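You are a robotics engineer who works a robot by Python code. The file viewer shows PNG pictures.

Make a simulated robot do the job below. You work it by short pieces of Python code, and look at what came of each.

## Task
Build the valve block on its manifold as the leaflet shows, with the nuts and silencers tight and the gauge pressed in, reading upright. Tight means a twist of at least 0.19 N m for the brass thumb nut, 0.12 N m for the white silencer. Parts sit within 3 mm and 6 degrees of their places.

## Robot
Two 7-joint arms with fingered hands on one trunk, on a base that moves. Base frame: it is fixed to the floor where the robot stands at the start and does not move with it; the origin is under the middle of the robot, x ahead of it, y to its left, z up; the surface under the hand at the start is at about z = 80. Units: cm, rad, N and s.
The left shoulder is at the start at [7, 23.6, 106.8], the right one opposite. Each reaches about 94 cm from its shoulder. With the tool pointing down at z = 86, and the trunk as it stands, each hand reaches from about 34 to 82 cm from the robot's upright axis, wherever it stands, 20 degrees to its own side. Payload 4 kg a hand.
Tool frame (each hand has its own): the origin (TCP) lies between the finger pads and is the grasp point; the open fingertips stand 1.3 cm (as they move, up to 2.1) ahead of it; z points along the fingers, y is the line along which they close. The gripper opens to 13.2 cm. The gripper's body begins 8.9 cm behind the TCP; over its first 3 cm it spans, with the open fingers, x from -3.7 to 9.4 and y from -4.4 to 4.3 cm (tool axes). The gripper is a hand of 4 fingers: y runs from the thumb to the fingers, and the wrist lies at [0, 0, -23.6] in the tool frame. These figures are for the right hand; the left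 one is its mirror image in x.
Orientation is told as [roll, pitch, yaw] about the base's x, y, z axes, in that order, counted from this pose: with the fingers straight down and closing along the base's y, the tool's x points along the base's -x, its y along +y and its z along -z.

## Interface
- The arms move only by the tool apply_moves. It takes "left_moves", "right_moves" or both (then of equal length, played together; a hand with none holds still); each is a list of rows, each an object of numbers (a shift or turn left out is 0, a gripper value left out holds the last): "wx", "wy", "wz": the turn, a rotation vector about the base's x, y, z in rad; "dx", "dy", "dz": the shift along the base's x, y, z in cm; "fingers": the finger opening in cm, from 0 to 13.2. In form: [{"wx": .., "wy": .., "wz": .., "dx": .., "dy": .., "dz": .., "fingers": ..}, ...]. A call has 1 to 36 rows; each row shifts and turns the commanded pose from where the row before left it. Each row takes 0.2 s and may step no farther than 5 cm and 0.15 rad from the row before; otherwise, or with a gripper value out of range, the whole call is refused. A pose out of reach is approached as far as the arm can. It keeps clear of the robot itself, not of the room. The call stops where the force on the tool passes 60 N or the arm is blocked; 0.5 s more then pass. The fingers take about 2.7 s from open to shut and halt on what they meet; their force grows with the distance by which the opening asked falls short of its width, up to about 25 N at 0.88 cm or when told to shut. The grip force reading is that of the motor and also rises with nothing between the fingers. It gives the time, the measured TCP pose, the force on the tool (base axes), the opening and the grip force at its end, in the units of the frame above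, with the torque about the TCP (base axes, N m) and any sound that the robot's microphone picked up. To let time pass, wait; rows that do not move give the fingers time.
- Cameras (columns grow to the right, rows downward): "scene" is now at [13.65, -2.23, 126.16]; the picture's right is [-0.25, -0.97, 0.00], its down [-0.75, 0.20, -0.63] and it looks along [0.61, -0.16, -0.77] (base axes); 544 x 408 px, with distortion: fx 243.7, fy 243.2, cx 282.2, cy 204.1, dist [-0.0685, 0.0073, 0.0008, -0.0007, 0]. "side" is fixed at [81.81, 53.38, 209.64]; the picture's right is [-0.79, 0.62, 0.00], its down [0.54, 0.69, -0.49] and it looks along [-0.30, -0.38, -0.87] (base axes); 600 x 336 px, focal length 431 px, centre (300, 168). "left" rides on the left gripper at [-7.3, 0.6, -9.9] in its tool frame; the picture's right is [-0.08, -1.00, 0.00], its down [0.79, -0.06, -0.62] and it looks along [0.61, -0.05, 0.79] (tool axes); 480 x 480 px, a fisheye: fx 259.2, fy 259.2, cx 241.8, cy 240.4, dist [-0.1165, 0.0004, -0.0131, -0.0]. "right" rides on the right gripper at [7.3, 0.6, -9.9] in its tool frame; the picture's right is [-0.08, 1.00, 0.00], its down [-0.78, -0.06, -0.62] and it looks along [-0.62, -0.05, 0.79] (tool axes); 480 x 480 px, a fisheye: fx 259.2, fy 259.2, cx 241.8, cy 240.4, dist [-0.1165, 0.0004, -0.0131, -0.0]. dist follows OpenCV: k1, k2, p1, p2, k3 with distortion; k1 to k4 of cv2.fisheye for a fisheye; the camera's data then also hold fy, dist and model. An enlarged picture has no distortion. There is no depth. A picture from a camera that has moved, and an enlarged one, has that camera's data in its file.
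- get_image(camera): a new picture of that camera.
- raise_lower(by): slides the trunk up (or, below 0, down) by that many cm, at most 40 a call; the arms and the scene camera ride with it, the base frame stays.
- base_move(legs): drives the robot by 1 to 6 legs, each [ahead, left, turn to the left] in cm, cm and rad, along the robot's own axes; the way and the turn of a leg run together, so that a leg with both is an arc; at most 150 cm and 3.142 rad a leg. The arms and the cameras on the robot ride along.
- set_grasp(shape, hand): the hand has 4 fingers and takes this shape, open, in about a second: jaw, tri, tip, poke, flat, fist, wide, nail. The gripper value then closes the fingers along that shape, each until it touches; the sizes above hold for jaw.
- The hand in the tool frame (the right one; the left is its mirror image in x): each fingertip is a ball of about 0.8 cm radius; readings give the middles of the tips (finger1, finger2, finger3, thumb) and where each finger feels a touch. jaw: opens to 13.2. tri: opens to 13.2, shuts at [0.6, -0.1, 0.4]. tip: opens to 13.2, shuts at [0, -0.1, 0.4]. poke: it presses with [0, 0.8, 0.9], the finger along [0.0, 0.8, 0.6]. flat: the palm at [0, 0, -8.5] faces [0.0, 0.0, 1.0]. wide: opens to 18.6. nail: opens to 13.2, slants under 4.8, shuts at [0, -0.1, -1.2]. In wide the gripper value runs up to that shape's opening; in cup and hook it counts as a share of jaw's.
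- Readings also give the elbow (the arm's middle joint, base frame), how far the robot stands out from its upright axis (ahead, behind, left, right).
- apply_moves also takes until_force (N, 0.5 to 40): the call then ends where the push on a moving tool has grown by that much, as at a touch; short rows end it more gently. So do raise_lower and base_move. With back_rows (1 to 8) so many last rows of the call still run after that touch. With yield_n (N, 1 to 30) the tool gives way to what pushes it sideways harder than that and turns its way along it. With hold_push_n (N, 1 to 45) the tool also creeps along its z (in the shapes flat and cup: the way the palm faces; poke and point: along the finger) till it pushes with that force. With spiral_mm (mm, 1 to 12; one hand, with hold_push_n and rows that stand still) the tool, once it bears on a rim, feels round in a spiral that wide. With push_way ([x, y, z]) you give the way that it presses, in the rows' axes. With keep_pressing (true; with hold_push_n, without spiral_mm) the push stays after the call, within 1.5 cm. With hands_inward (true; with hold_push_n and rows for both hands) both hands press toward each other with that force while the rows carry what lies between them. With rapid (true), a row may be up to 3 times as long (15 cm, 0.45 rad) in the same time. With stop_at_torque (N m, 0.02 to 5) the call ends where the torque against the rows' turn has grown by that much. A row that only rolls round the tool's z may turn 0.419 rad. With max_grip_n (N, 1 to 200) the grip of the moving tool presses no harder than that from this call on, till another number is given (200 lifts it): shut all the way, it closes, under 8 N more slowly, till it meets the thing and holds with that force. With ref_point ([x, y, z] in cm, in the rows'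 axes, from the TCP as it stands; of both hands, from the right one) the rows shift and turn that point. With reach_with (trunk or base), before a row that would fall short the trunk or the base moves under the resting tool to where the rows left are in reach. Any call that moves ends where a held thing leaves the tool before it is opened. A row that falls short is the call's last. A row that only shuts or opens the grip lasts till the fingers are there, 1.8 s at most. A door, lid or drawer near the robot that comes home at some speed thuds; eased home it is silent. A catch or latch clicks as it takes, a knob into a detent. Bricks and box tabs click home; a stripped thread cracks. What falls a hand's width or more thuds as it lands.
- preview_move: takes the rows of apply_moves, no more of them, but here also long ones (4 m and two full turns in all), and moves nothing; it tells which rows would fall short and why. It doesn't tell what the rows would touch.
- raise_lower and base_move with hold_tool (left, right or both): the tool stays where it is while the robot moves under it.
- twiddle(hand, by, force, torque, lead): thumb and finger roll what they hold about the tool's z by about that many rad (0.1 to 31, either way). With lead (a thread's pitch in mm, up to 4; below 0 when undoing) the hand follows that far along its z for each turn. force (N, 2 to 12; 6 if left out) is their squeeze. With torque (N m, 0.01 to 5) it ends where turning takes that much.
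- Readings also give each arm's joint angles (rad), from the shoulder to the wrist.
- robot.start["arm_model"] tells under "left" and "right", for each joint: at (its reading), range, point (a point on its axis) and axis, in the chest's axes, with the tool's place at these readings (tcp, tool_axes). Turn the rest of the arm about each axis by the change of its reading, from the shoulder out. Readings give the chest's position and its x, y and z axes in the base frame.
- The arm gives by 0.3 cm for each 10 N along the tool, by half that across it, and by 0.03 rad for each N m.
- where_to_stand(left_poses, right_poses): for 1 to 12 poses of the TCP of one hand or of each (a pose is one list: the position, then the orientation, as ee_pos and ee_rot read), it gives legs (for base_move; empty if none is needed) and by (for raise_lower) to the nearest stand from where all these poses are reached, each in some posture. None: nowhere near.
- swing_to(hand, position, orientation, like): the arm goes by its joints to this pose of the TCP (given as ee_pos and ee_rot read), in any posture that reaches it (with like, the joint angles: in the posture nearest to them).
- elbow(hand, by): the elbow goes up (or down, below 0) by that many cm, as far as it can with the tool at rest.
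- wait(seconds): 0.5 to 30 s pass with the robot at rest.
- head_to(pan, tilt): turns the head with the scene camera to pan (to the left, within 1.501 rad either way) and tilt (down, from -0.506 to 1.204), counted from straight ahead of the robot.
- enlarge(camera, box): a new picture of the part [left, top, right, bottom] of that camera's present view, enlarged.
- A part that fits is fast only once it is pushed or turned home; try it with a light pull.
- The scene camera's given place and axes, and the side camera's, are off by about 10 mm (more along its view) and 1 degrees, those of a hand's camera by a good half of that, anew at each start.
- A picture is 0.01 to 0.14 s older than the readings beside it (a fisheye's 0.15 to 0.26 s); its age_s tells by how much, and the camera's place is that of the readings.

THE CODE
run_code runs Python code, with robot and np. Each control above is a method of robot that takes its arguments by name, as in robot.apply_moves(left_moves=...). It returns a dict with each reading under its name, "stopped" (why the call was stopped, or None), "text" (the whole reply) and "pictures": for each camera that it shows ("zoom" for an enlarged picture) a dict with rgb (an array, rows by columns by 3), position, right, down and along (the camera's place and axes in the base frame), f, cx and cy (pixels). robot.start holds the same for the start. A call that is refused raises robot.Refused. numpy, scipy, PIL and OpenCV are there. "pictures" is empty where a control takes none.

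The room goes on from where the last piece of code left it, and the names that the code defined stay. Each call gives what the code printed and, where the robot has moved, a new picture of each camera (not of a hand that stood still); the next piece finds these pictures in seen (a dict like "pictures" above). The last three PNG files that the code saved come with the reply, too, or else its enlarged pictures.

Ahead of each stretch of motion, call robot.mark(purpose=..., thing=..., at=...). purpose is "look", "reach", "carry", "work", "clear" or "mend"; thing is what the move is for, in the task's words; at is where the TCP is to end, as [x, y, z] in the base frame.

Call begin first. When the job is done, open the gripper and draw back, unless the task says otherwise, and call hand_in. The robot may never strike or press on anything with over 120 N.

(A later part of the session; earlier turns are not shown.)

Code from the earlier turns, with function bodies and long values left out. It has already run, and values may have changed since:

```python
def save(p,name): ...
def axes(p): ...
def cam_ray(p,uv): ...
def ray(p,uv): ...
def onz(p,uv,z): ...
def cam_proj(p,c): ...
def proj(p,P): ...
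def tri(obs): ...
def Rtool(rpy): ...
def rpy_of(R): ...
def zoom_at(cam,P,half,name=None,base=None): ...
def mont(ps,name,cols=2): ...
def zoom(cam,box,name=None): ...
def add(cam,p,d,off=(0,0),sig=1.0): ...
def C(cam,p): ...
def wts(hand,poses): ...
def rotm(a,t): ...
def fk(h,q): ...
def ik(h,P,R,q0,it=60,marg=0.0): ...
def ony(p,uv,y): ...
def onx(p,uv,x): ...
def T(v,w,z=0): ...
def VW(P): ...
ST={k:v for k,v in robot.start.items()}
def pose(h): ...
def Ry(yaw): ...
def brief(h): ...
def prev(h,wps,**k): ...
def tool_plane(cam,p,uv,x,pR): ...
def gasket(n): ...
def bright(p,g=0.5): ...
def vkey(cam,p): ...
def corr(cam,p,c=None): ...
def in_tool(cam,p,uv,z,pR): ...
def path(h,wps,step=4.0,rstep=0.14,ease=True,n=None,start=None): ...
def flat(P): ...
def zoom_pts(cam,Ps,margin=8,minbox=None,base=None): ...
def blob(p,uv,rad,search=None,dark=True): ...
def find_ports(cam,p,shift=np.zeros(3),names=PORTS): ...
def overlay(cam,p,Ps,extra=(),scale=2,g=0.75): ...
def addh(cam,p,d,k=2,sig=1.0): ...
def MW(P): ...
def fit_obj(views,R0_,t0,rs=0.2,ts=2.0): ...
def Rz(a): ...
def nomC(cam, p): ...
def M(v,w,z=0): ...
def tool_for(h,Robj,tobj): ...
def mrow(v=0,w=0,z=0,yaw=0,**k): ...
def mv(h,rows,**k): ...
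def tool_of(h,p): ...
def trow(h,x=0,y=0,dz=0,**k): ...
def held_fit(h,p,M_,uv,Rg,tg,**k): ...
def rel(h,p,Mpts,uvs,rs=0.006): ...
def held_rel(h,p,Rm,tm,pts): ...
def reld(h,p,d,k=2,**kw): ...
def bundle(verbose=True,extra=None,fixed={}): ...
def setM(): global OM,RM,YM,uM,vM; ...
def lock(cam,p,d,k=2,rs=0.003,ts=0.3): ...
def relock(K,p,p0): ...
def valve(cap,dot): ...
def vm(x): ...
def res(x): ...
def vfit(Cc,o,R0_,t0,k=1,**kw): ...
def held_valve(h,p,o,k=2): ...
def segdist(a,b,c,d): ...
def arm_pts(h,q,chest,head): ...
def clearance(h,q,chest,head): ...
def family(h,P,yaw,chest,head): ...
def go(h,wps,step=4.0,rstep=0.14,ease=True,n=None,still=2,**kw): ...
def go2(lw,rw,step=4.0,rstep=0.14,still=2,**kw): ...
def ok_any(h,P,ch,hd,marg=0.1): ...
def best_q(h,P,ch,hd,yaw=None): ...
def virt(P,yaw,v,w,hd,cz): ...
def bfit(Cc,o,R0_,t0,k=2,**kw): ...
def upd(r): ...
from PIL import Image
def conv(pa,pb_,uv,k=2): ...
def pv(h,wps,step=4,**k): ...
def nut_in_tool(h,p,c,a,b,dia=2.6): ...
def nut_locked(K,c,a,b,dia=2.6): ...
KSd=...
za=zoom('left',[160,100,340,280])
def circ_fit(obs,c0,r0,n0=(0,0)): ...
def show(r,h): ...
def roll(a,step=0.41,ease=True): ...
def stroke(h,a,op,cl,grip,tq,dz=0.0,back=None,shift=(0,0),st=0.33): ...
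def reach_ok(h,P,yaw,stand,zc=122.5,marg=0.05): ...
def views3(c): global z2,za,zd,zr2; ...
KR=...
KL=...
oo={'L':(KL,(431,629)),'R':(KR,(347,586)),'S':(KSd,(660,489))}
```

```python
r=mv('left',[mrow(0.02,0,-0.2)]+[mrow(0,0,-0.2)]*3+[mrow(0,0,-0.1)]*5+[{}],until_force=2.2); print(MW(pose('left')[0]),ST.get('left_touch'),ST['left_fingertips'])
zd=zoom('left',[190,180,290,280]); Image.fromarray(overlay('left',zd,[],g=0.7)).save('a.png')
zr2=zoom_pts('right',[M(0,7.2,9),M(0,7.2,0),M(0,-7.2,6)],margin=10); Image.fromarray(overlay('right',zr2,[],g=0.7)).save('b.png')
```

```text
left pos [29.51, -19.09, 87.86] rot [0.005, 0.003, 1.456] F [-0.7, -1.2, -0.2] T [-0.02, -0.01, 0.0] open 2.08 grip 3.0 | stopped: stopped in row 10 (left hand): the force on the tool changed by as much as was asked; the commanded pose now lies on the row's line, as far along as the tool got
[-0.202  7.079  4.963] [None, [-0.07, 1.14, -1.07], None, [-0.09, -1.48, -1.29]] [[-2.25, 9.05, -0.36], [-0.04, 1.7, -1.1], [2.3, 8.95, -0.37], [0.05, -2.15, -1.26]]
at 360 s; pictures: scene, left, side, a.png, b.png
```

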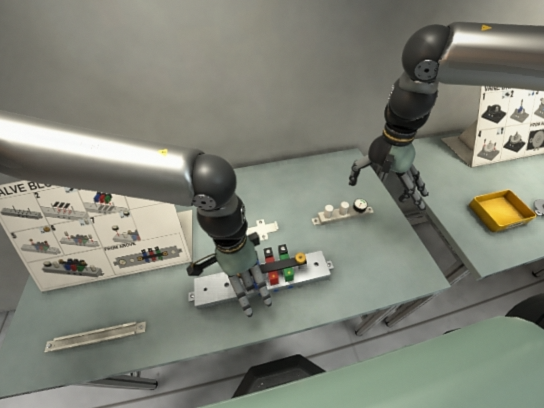

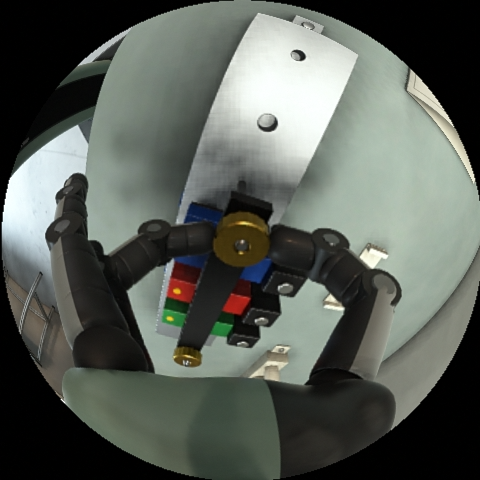

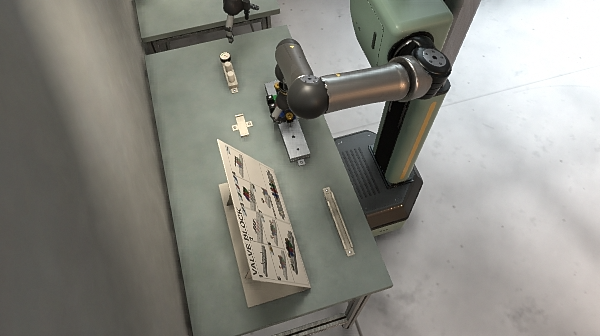

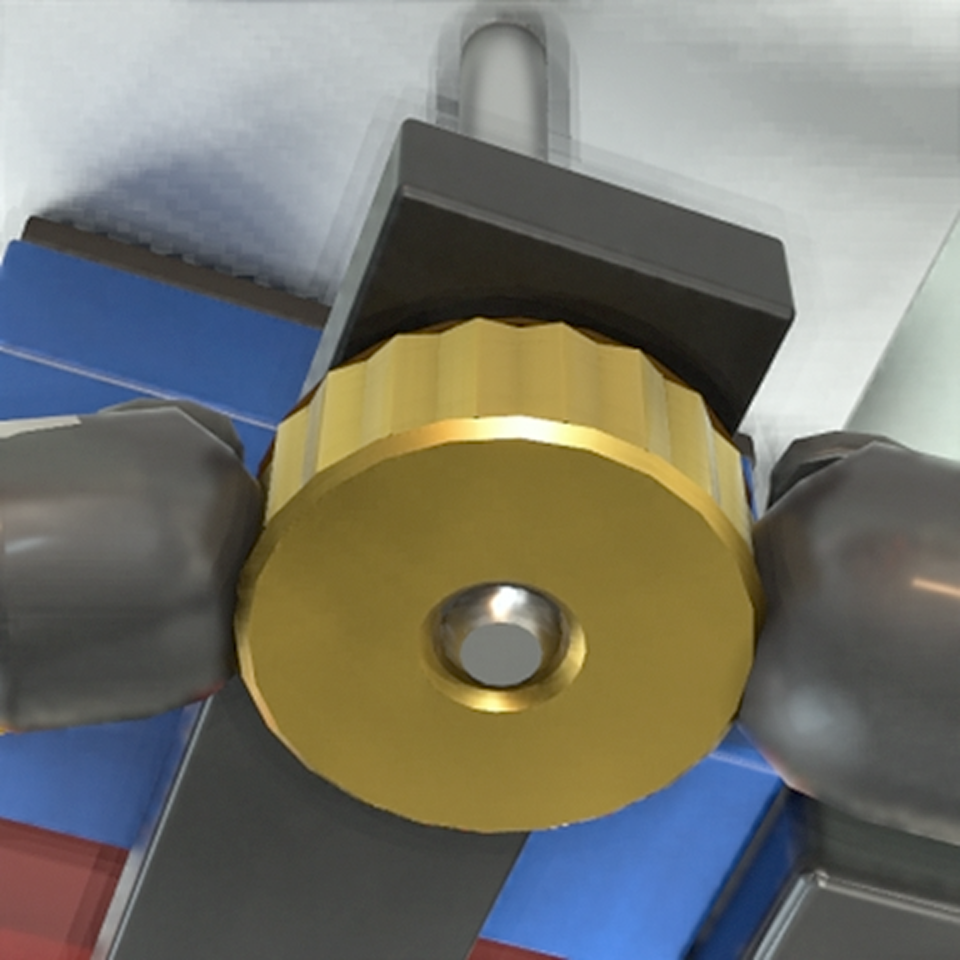

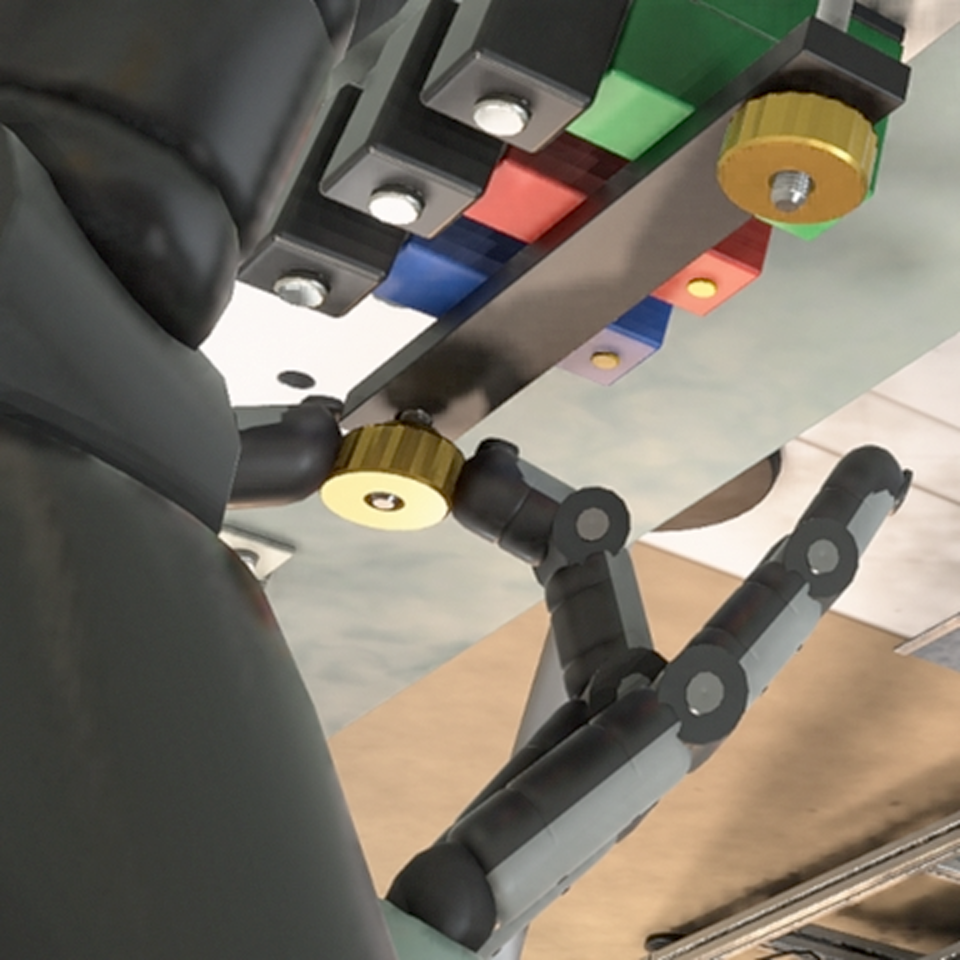

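```python
robot.mark(purpose='work',thing='second brass thumb nut',at=[float(x) for x in M(-0.1,7.2,4.8)])
print(robot.preview_move(left_moves=roll(-3.3))['text'].split('\n')[0])
r=mv('left',[trow('left',-0.02,-0.1,-0.03)]+roll(-3.3,0.33)+[{}],stop_at_torque=0.08); print(MW(pose('left')[0]),ST.get('left_touch'),ST['left_joint angles'])
zd=zoom('left',[190,180,290,280]); Image.fromarray(overlay('left',zd,[],g=0.7)).save('a.png')
```

```text
every row is in reach
left pos [29.78, -18.99, 87.71] rot [0.0, 0.001, -1.85] F [3.4, 2.8, 0.0] T [-0.01, 0.07, 0.02] open 1.97 grip 6.3 | stopped: None
[0.013 7.271 4.813] [None, [-0.04, 1.13, -1.1], None, [0.02, -1.35, -1.26]] [2.096, 0.073, -2.255, 2.108, -0.782, 0.161, -2.707]
at 363 s; pictures: scene, left, side, a.png
```

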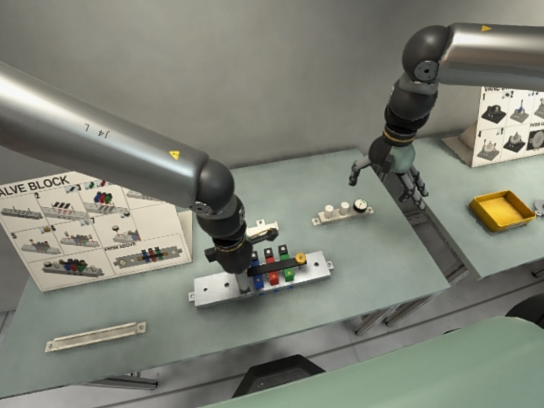

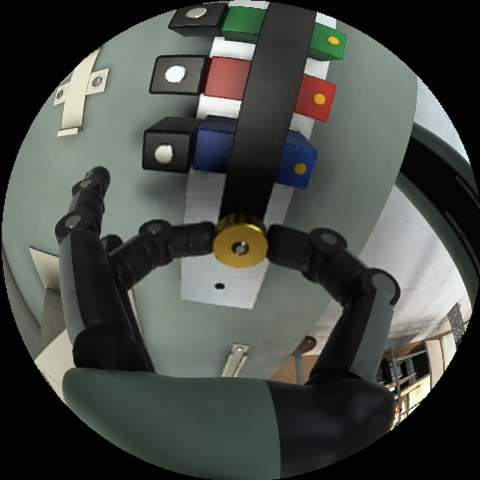

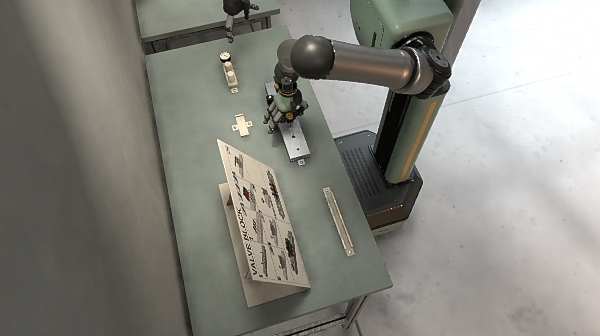

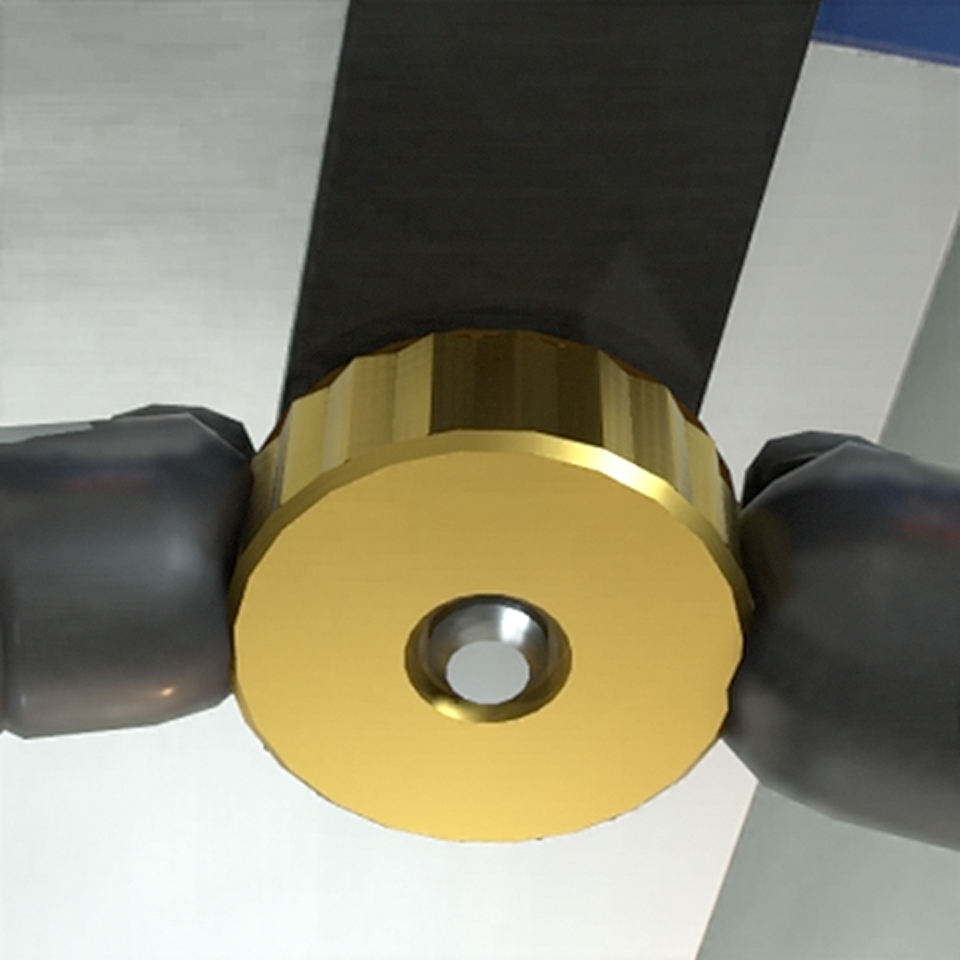

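```python
for i in range(4):
    r=stroke('left',3.5,3.2,1.5,8,0.08,shift=(0.04,0.03) if i==0 else (0,0))
    print(MW(pose('left')[0]),ST.get('left_touch'))
    if r['stopped']: break
zd=zoom('left',[190,180,290,280]); Image.fromarray(overlay('left',zd,[],g=0.7)).save('a.png')
zr2=zoom_pts('right',[M(0,7.2,9),M(0,7.2,0),M(0,-7.2,6)],margin=10); Image.fromarray(overlay('right',zr2,[],g=0.7)).save('b.png')
```

```text
left pos [29.81, -18.95, 87.76] rot [0.003, 0.004, -1.848] F [2.7, 3.5, 0.0] T [-0.08, -0.01, -0.02] open 1.96 grip 7.9 | stopped: None
[0.027 7.319 4.863] [None, [-0.01, 1.22, -1.07], None, [0.11, -1.32, -1.33]]
left pos [29.76, -19.11, 87.79] rot [0.005, 0.006, -1.85] F [0.6, 3.2, 0.1] T [-0.06, -0.01, -0.02] open 1.91 grip 8.5 | stopped: None
[0.038 7.152 4.893] [None, [0.0, 1.18, -1.1], None, [0.06, -1.3, -1.32]]
left pos [29.74, -19.17, 87.9] rot [0.001, 0.0, -1.847] F [3.3, -0.3, -0.5] T [0.0, 0.01, 0.0] open 1.93 grip 7.9 | stopped: None
[0.041 7.088 5.003] [None, [0.1, 1.18, -1.15], None, [-0.05, -1.29, -1.3]]
left pos [29.81, -19.05, 87.78] rot [0.004, 0.005, -1.854] F [0.0, 2.3, -0.3] T [-0.09, -0.04, 0.03] open 2.09 grip 7.8 | stopped: None
[0.063 7.226 4.883] [None, [-0.06, 1.17, -1.09], None, [0.23, -1.29, -1.26]]
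at 395 s; pictures: scene, side, a.png, b.png
```

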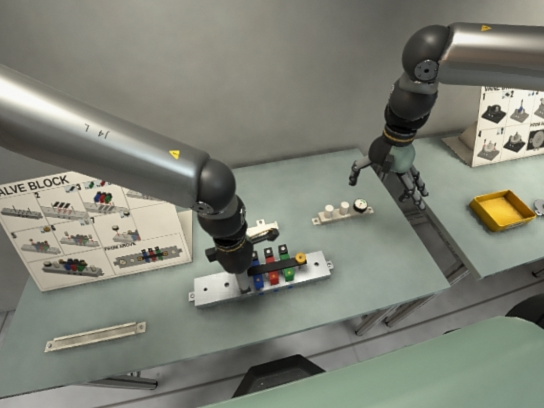

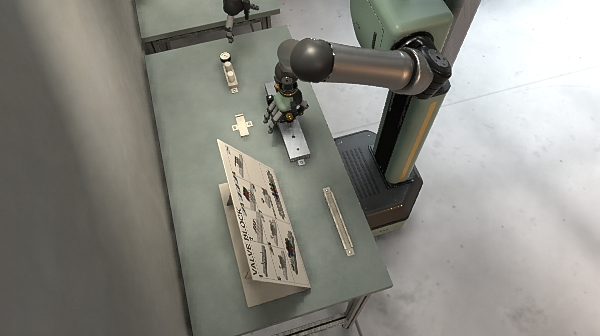

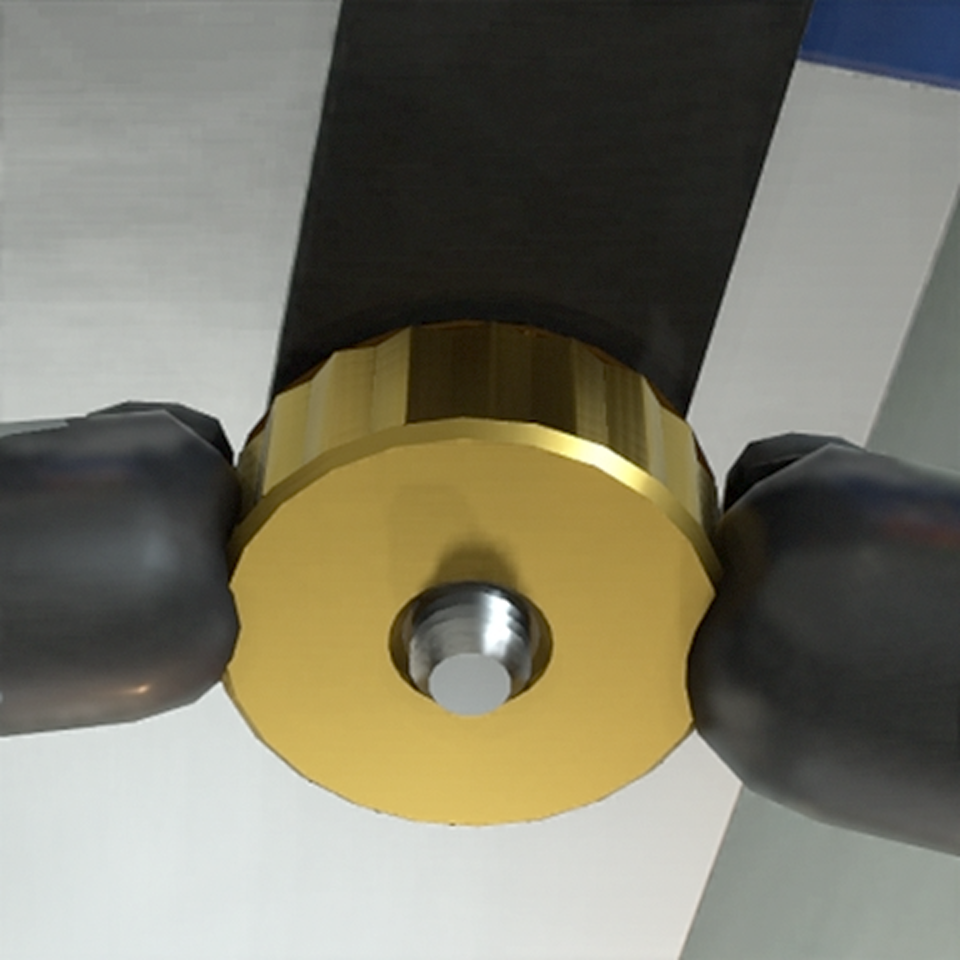

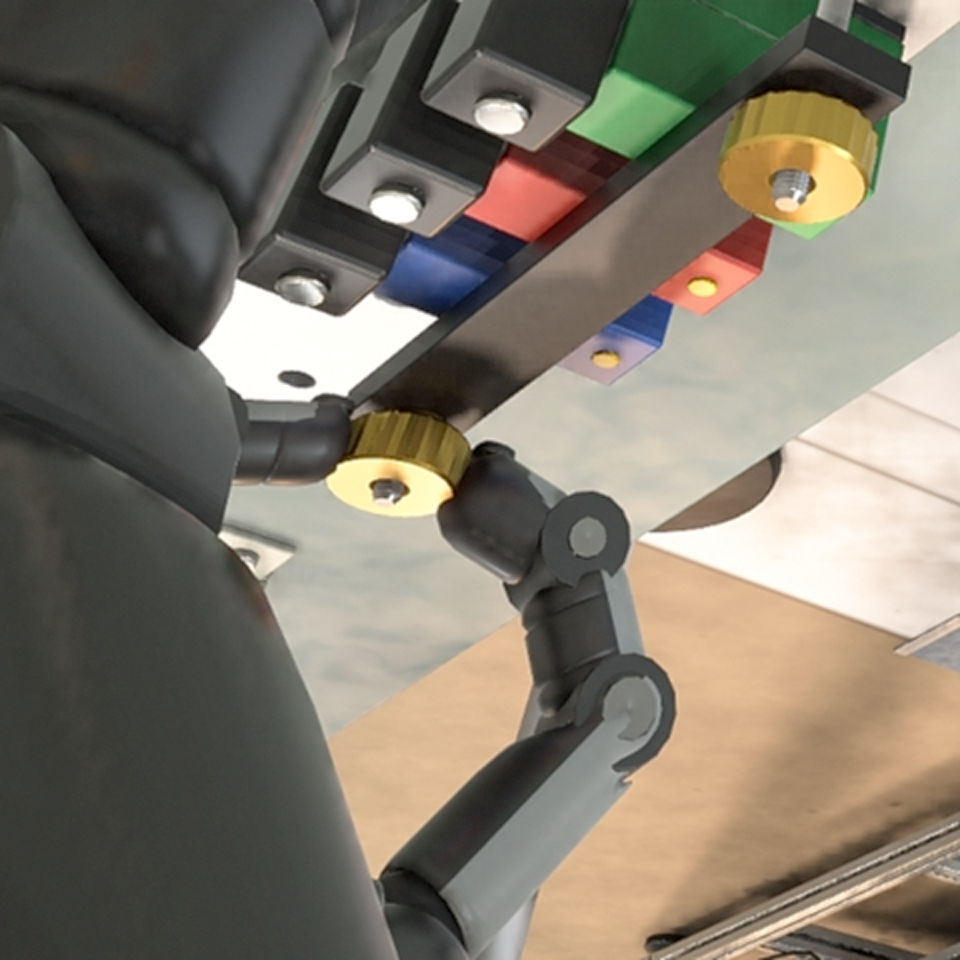

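```python
for i in range(2):
    r=stroke('left',3.5,3.2,1.5,8,0.08,dz=-0.08 if i==0 else 0,st=0.33 if i==0 else 0.22)
    print(MW(pose('left')[0]),ST.get('left_touch'))
    if r['stopped']: break
zd=zoom('left',[190,180,290,280]); Image.fromarray(overlay('left',zd,[],g=0.7)).save('a.png')
zr2=zoom_pts('right',[M(0,7.2,9),M(0,7.2,0),M(0,-7.2,6)],margin=10); Image.fromarray(overlay('right',zr2,[],g=0.7)).save('b.png')
```

```text
left pos [29.8, -19.04, 87.62] rot [0.004, -0.002, -1.852] F [3.1, 1.2, 0.0] T [-0.04, 0.03, 0.03] open 1.97 grip 8.4 | stopped: None
[0.05  7.231 4.723] [None, [0.03, 1.21, -1.11], None, [0.01, -1.28, -1.22]]
left pos [29.81, -19.14, 87.67] rot [0.007, 0.004, -1.847] F [3.6, 2.5, -0.6] T [-0.01, 0.04, -0.01] open 2.05 grip 8.0 | stopped: None
[0.096 7.142 4.773] [None, [0.02, 1.09, -1.22], None, [0.03, -1.31, -1.34]]
at 412 s; pictures: scene, side, a.png, b.png
```

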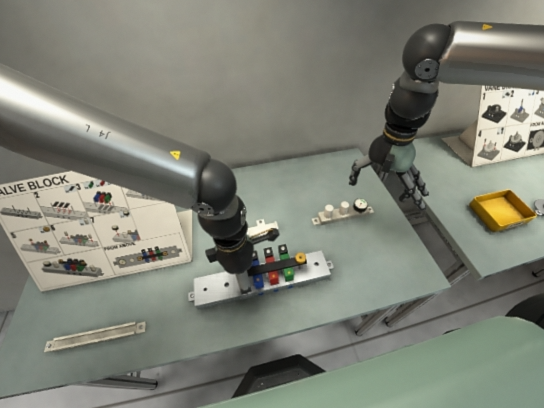

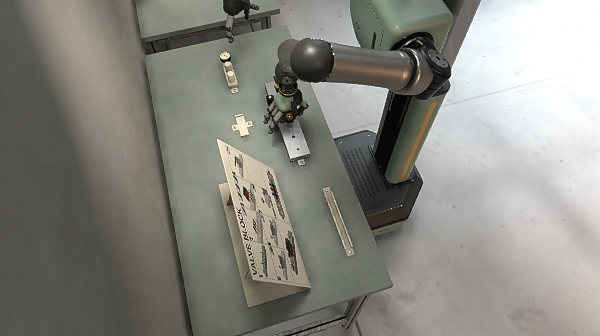

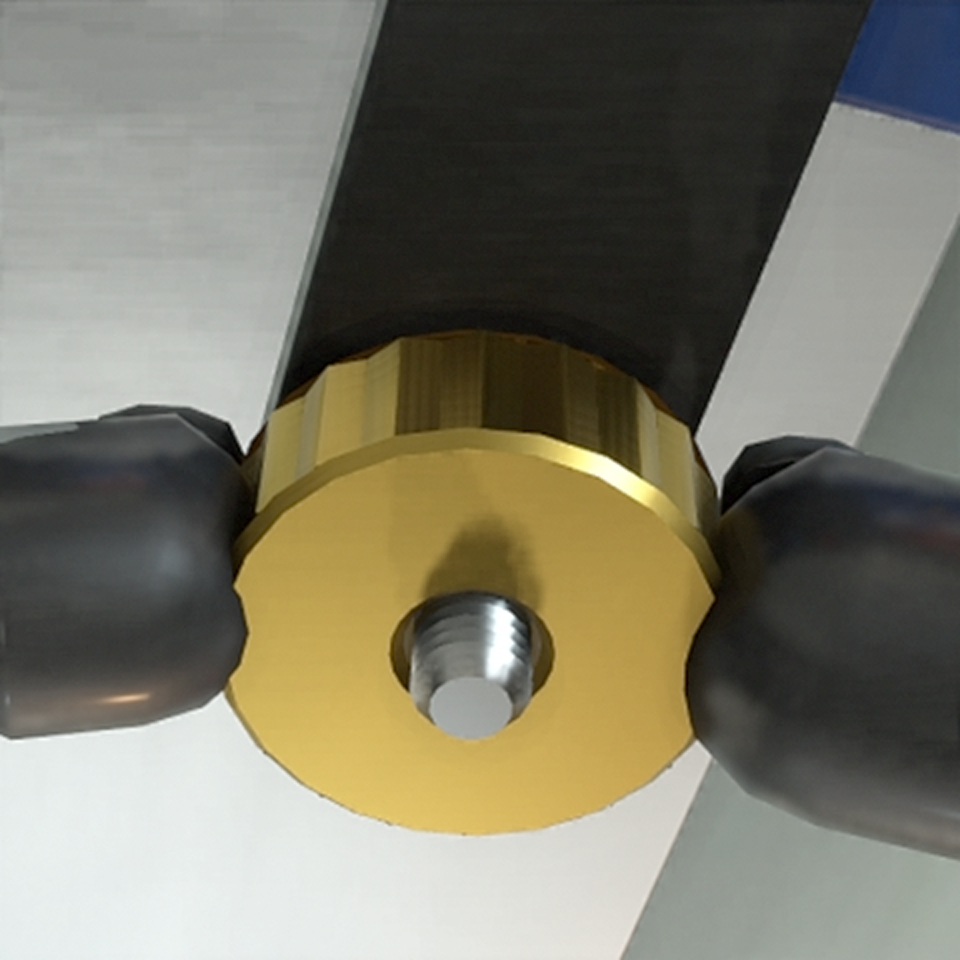

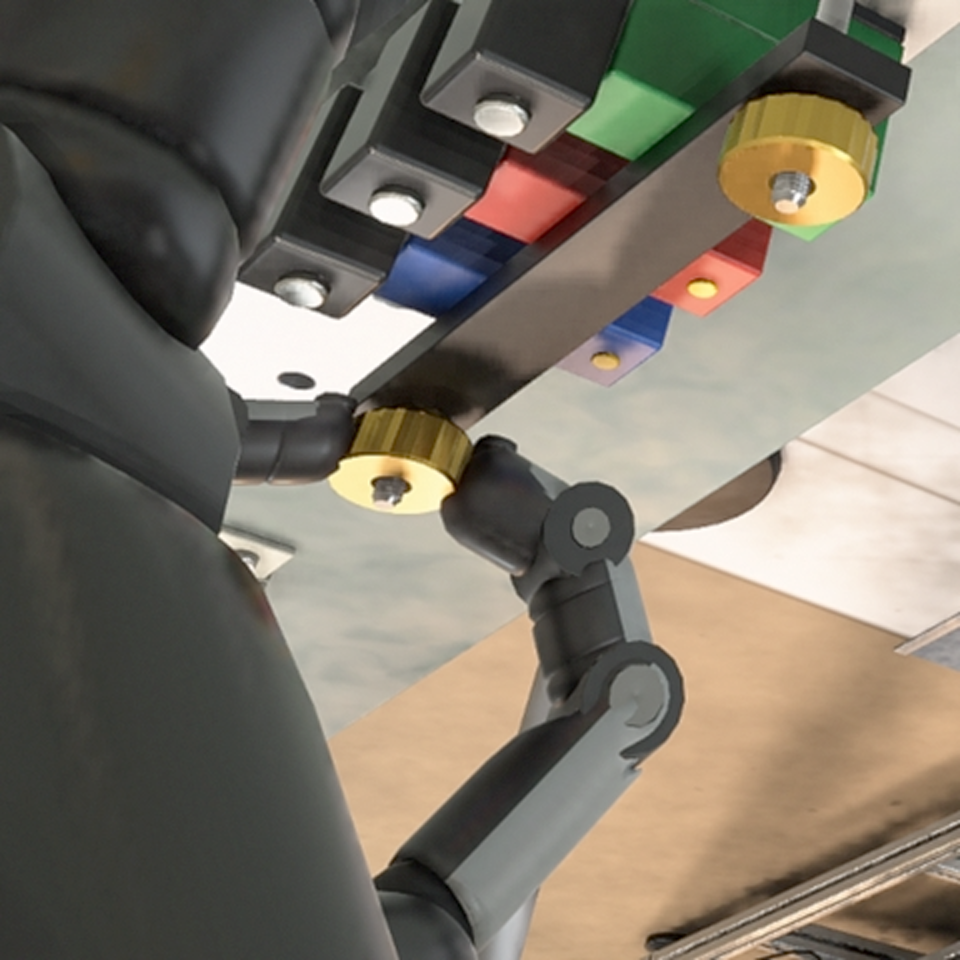

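```python
r=stroke('left',3.5,3.2,1.5,9,0.08,st=0.2,shift=(0.02,0.03))
print(MW(pose('left')[0]),ST.get('left_touch'))
r=mv('left',[{},{}]) if not r['stopped'] else r
zd=zoom('left',[190,180,290,280]); Image.fromarray(overlay('left',zd,[],g=0.7)).save('a.png')
zr2=zoom_pts('right',[M(0,7.2,9),M(0,7.2,0),M(0,-7.2,6)],margin=10); Image.fromarray(overlay('right',zr2,[],g=0.7)).save('b.png')
```

```text
left pos [29.67, -19.0, 87.68] rot [-0.001, 0.007, -1.412] F [-1.0, 1.3, 0.4] T [-0.02, 0.02, 0.07] open 2.06 grip 9.3 | stopped: stopped in row 17 (left hand): the torque grew by the amount asked; the commanded pose is now the measured one
[-0.085  7.221  4.783] [None, [-0.13, 1.18, -1.15], None, [0.0, -1.25, -1.36]]
at 421 s; pictures: scene, left, side, a.png, b.png
```

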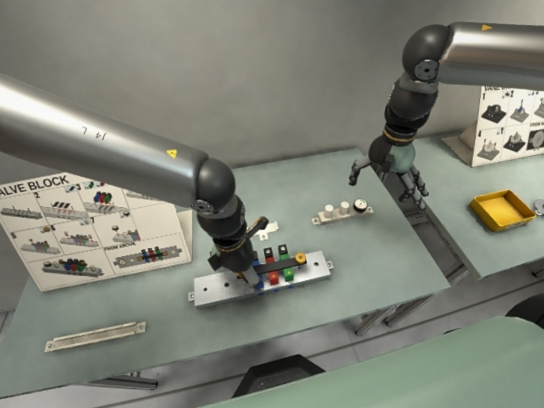

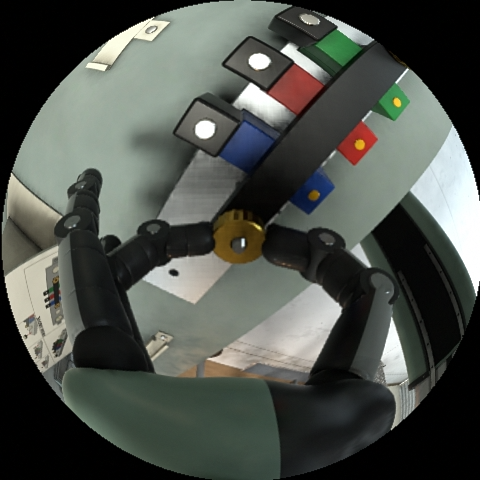

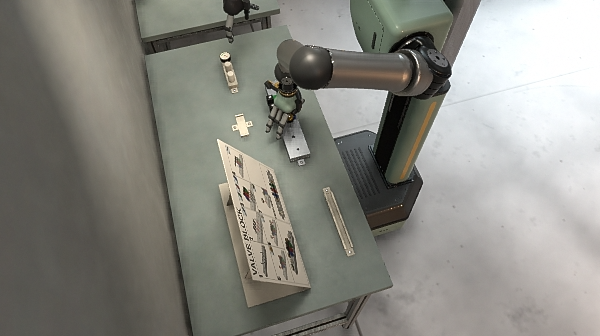

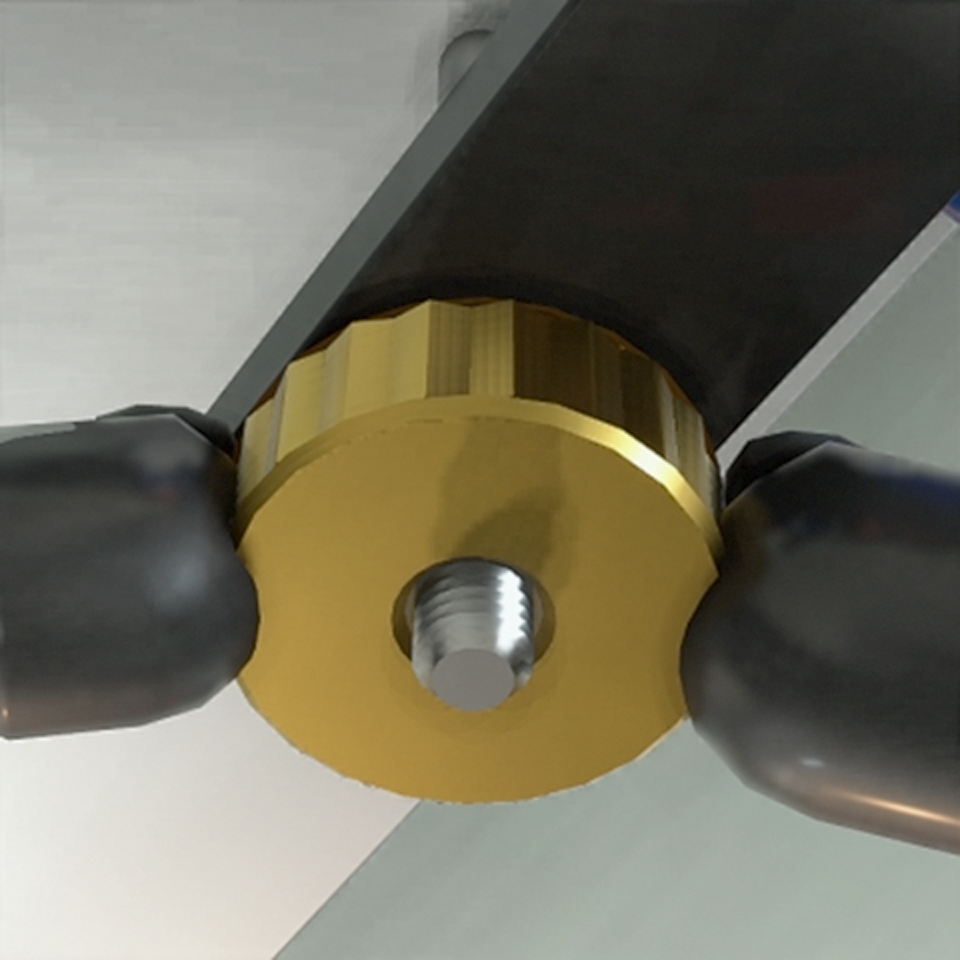

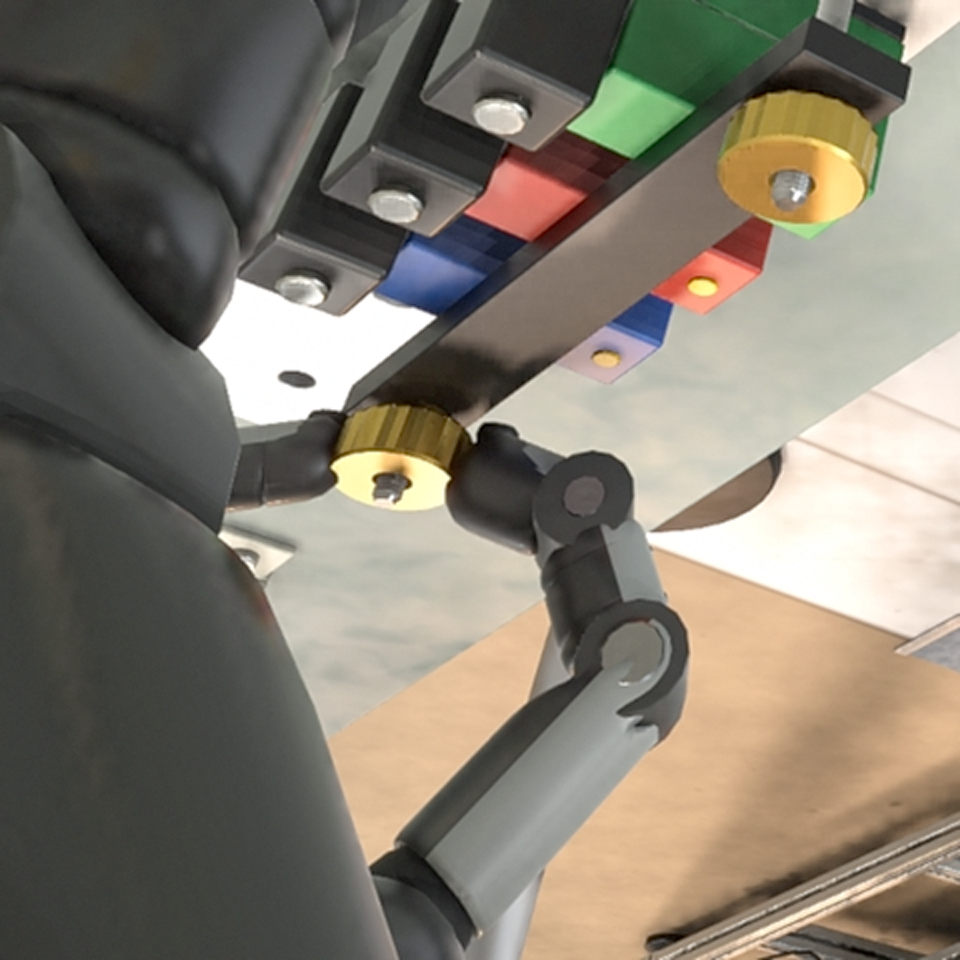

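```python
nt=nut_in_tool('left',zd,(473,619),(222,600),(724,602),dia=2.58); print(nt)
r=mv('left',[dict(fingers=3.0),dict(trow('left',0.07,0.0,-0.35),wz=0.05),{},dict(fingers=0),{},{}],max_grip_n=25)
print(MW(pose('left')[0]),ST.get('left_touch'),ST['left_fingertips'],ST.get('left_mean force'))
zd=zoom('left',[190,180,290,280]); Image.fromarray(overlay('left',zd,[],g=0.7)).save('a.png')
```

```text
[ 0.229 -0.06  -0.975]
left pos [29.68, -18.97, 87.4] rot [0.0, 0.009, -1.354] F [-0.5, 2.0, 0.6] T [-0.02, -0.01, 0.09] open 1.85 grip 25.0 | stopped: None
[-0.087  7.253  4.503] [None, [-0.04, 1.24, -1.25], None, [0.02, -1.21, -1.3]] [[-2.27, 8.18, 0.18], [-0.03, 1.63, -1.32], [2.28, 8.64, -0.07], [-0.04, -1.79, -1.35]] [0.21, 1.18, 0.55]
at 424 s; pictures: scene, left, side, a.png
```

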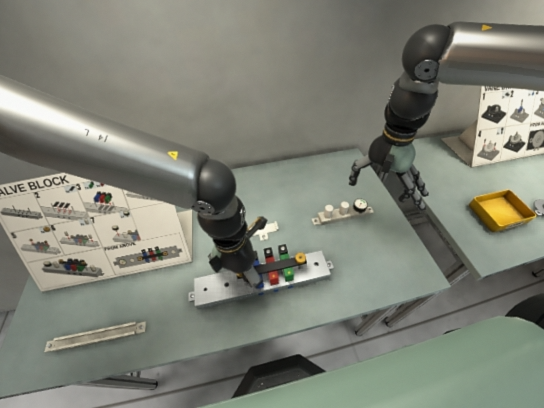

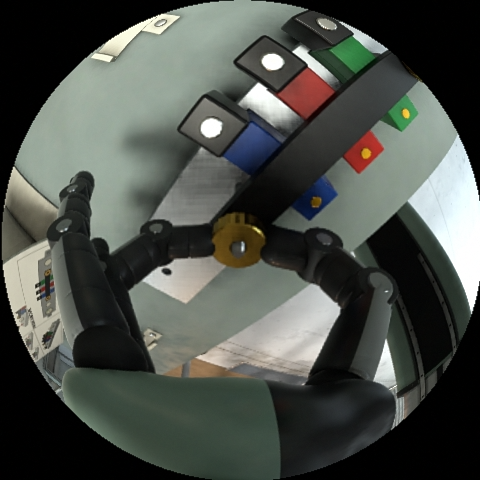

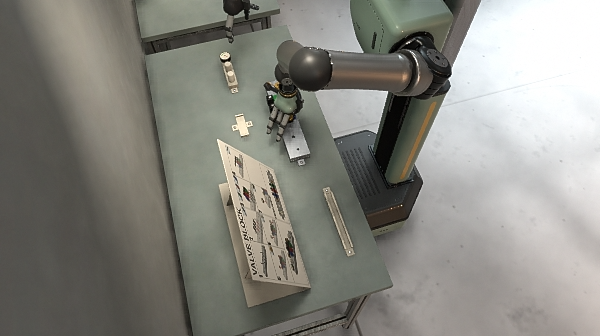

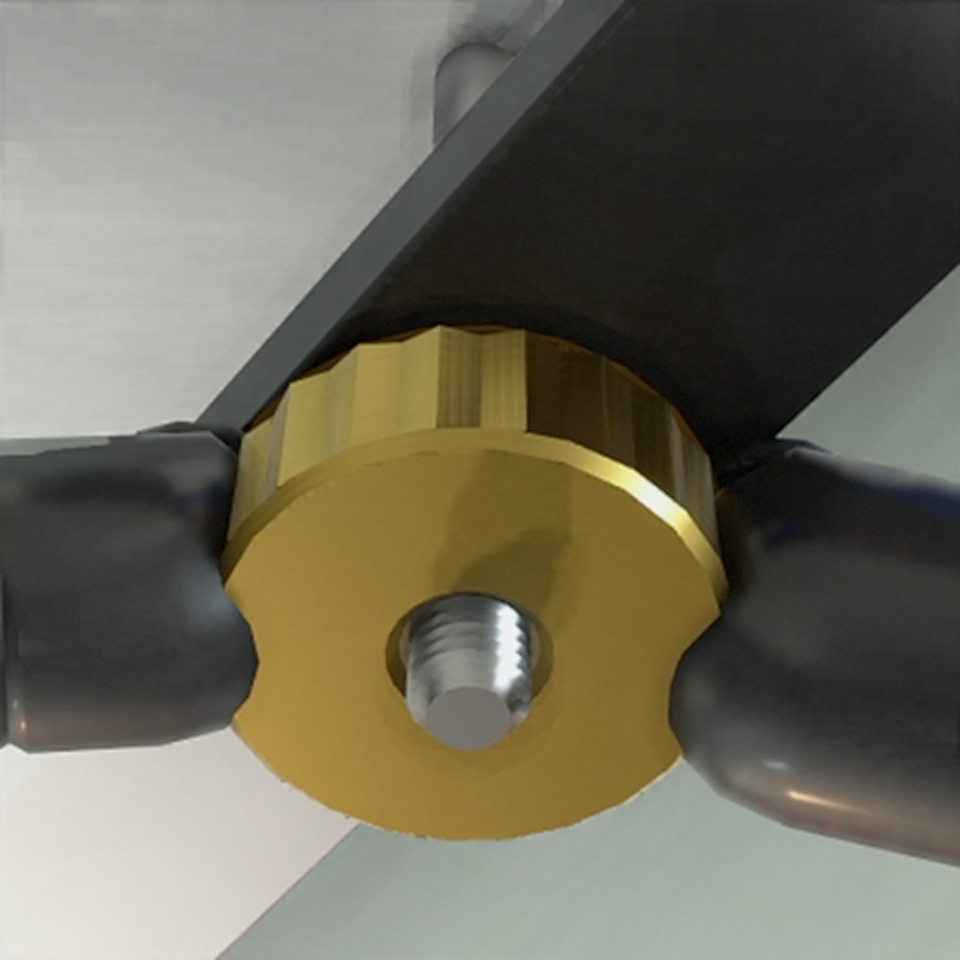

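```python
r=mv('left',[dict(wz=-0.04)]*16,stop_at_torque=0.17)
print(MW(pose('left')[0]),ST.get('left_touch'),[ (k,v) for k,v in r.items() if 'sound' in k or 'heard' in k])
zd=zoom('left',[190,180,290,280]); Image.fromarray(overlay('left',zd,[],g=0.7)).save('a.png')
print(r['text'][-400:])
```

```text
left pos [29.78, -18.91, 87.38] rot [-0.001, 0.007, -1.99] F [2.2, -1.5, -0.5] T [-0.02, -0.03, 0.16] open 1.57 grip 25.4 | stopped: None
[-0.016  7.345  4.483] [None, [-0.03, 1.24, -1.33], None, [0.16, -1.38, -1.4]] []
312, -1.475]
right_elbow: [-2.71, -63.29, 135.34]
left joints allow a turn about the tool's z of: [0.175, -5.934]
trunk travel left (down, up): [-70.5, 23.5]
robot x, y, heading: [-7.56, -7.32, -0.368]
stands out: [54.7, 28.8, 31.9, 59.1]
chest position: [-7.21, -7.57, 122.47]
chest axes: [[0.9325, -0.3612, -0.0038], [0.3612, 0.9325, 0.0013], [0.0031, -0.0026, 1.0]]
head pan, tilt: [-0.258, 0.881]
at 429 s; pictures: scene, left, side, a.png
```

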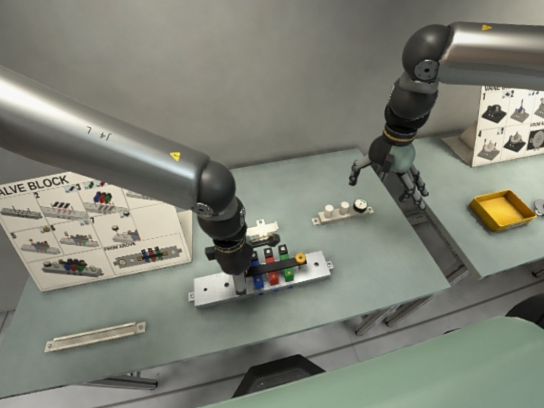

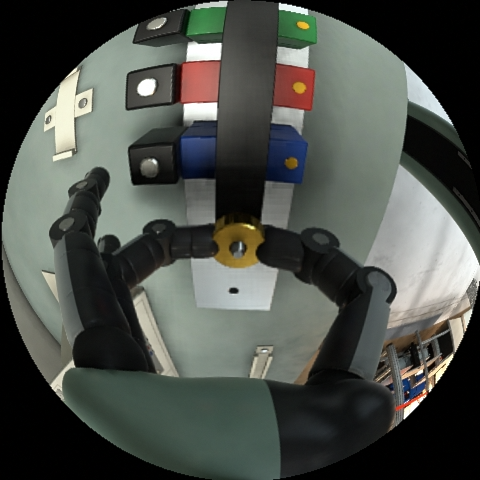

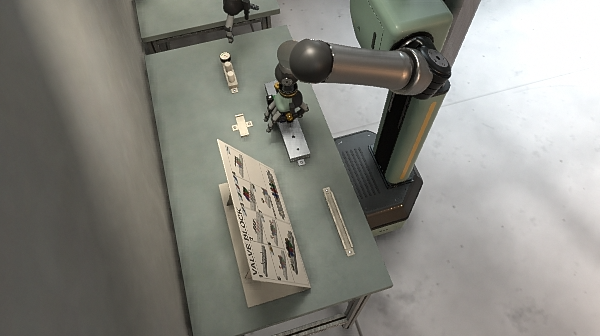

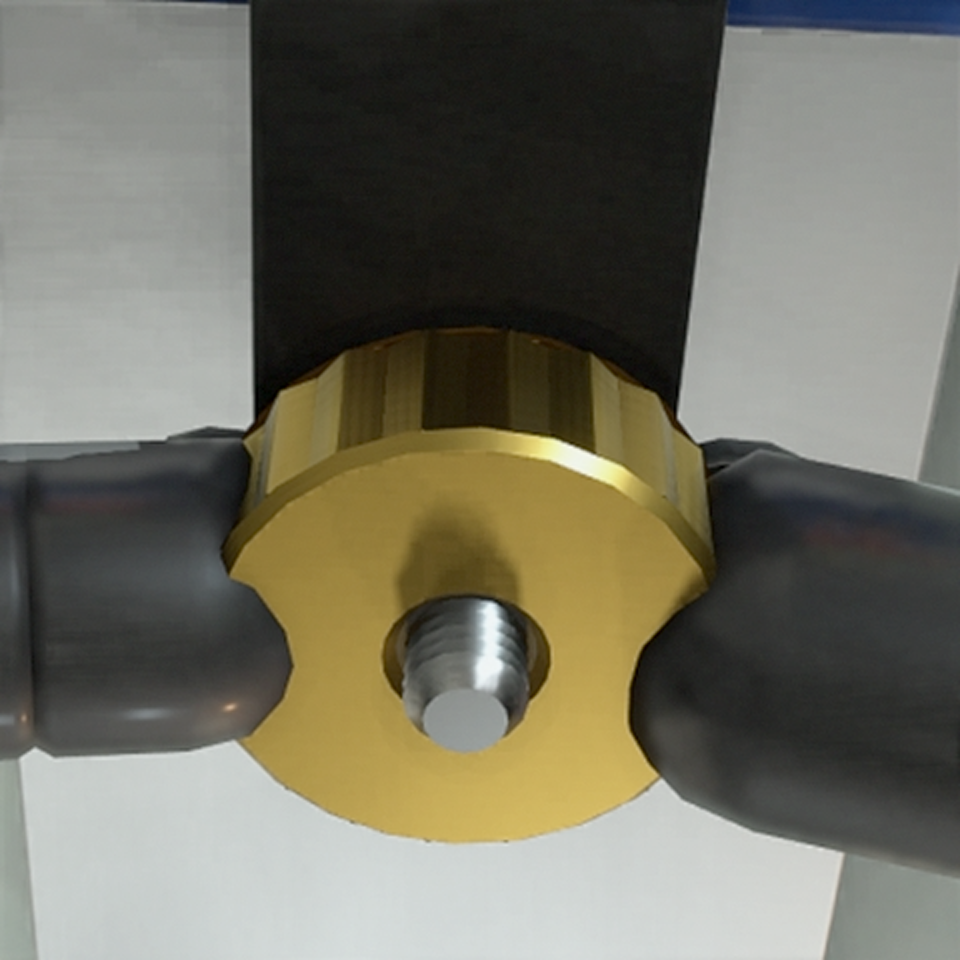

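```python
r=mv('left',[dict(fingers=3.0)]+roll(0.7,0.35)+[dict(fingers=0),{}],max_grip_n=25); print(ST.get('left_touch'))
zd0=zoom('left',[190,180,290,280]); Image.fromarray(overlay('left',zd0,[],g=0.7)).save('a.png')
t0=ST['left_ft_torque'][2]
r=mv('left',[dict(wz=-0.045)]*9,stop_at_torque=max(0.05,0.26-t0))
print(MW(pose('left')[0]),ST.get('left_touch'))
zd=zoom('left',[190,180,290,280]); Image.fromarray(overlay('left',zd,[],g=0.7)).save('b.png')
```

```text
left pos [29.59, -18.69, 87.38] rot [0.002, 0.007, -1.297] F [-1.8, 4.7, 0.8] T [-0.06, -0.06, 0.01] open 1.79 grip 25.1 | stopped: None
[None, [-0.18, 1.22, -1.3], None, [-0.16, -1.27, -1.27]]
left pos [29.59, -17.33, 87.01] rot [-0.002, 0.019, -1.698] F [-0.3, 34.4, -1.7] T [-0.21, -0.18, -0.02] open 0.0 grip 25.2 | stopped: None
[-0.766  8.748  4.113] None
at 435 s; pictures: scene, right, left, side, a.png, b.png
```

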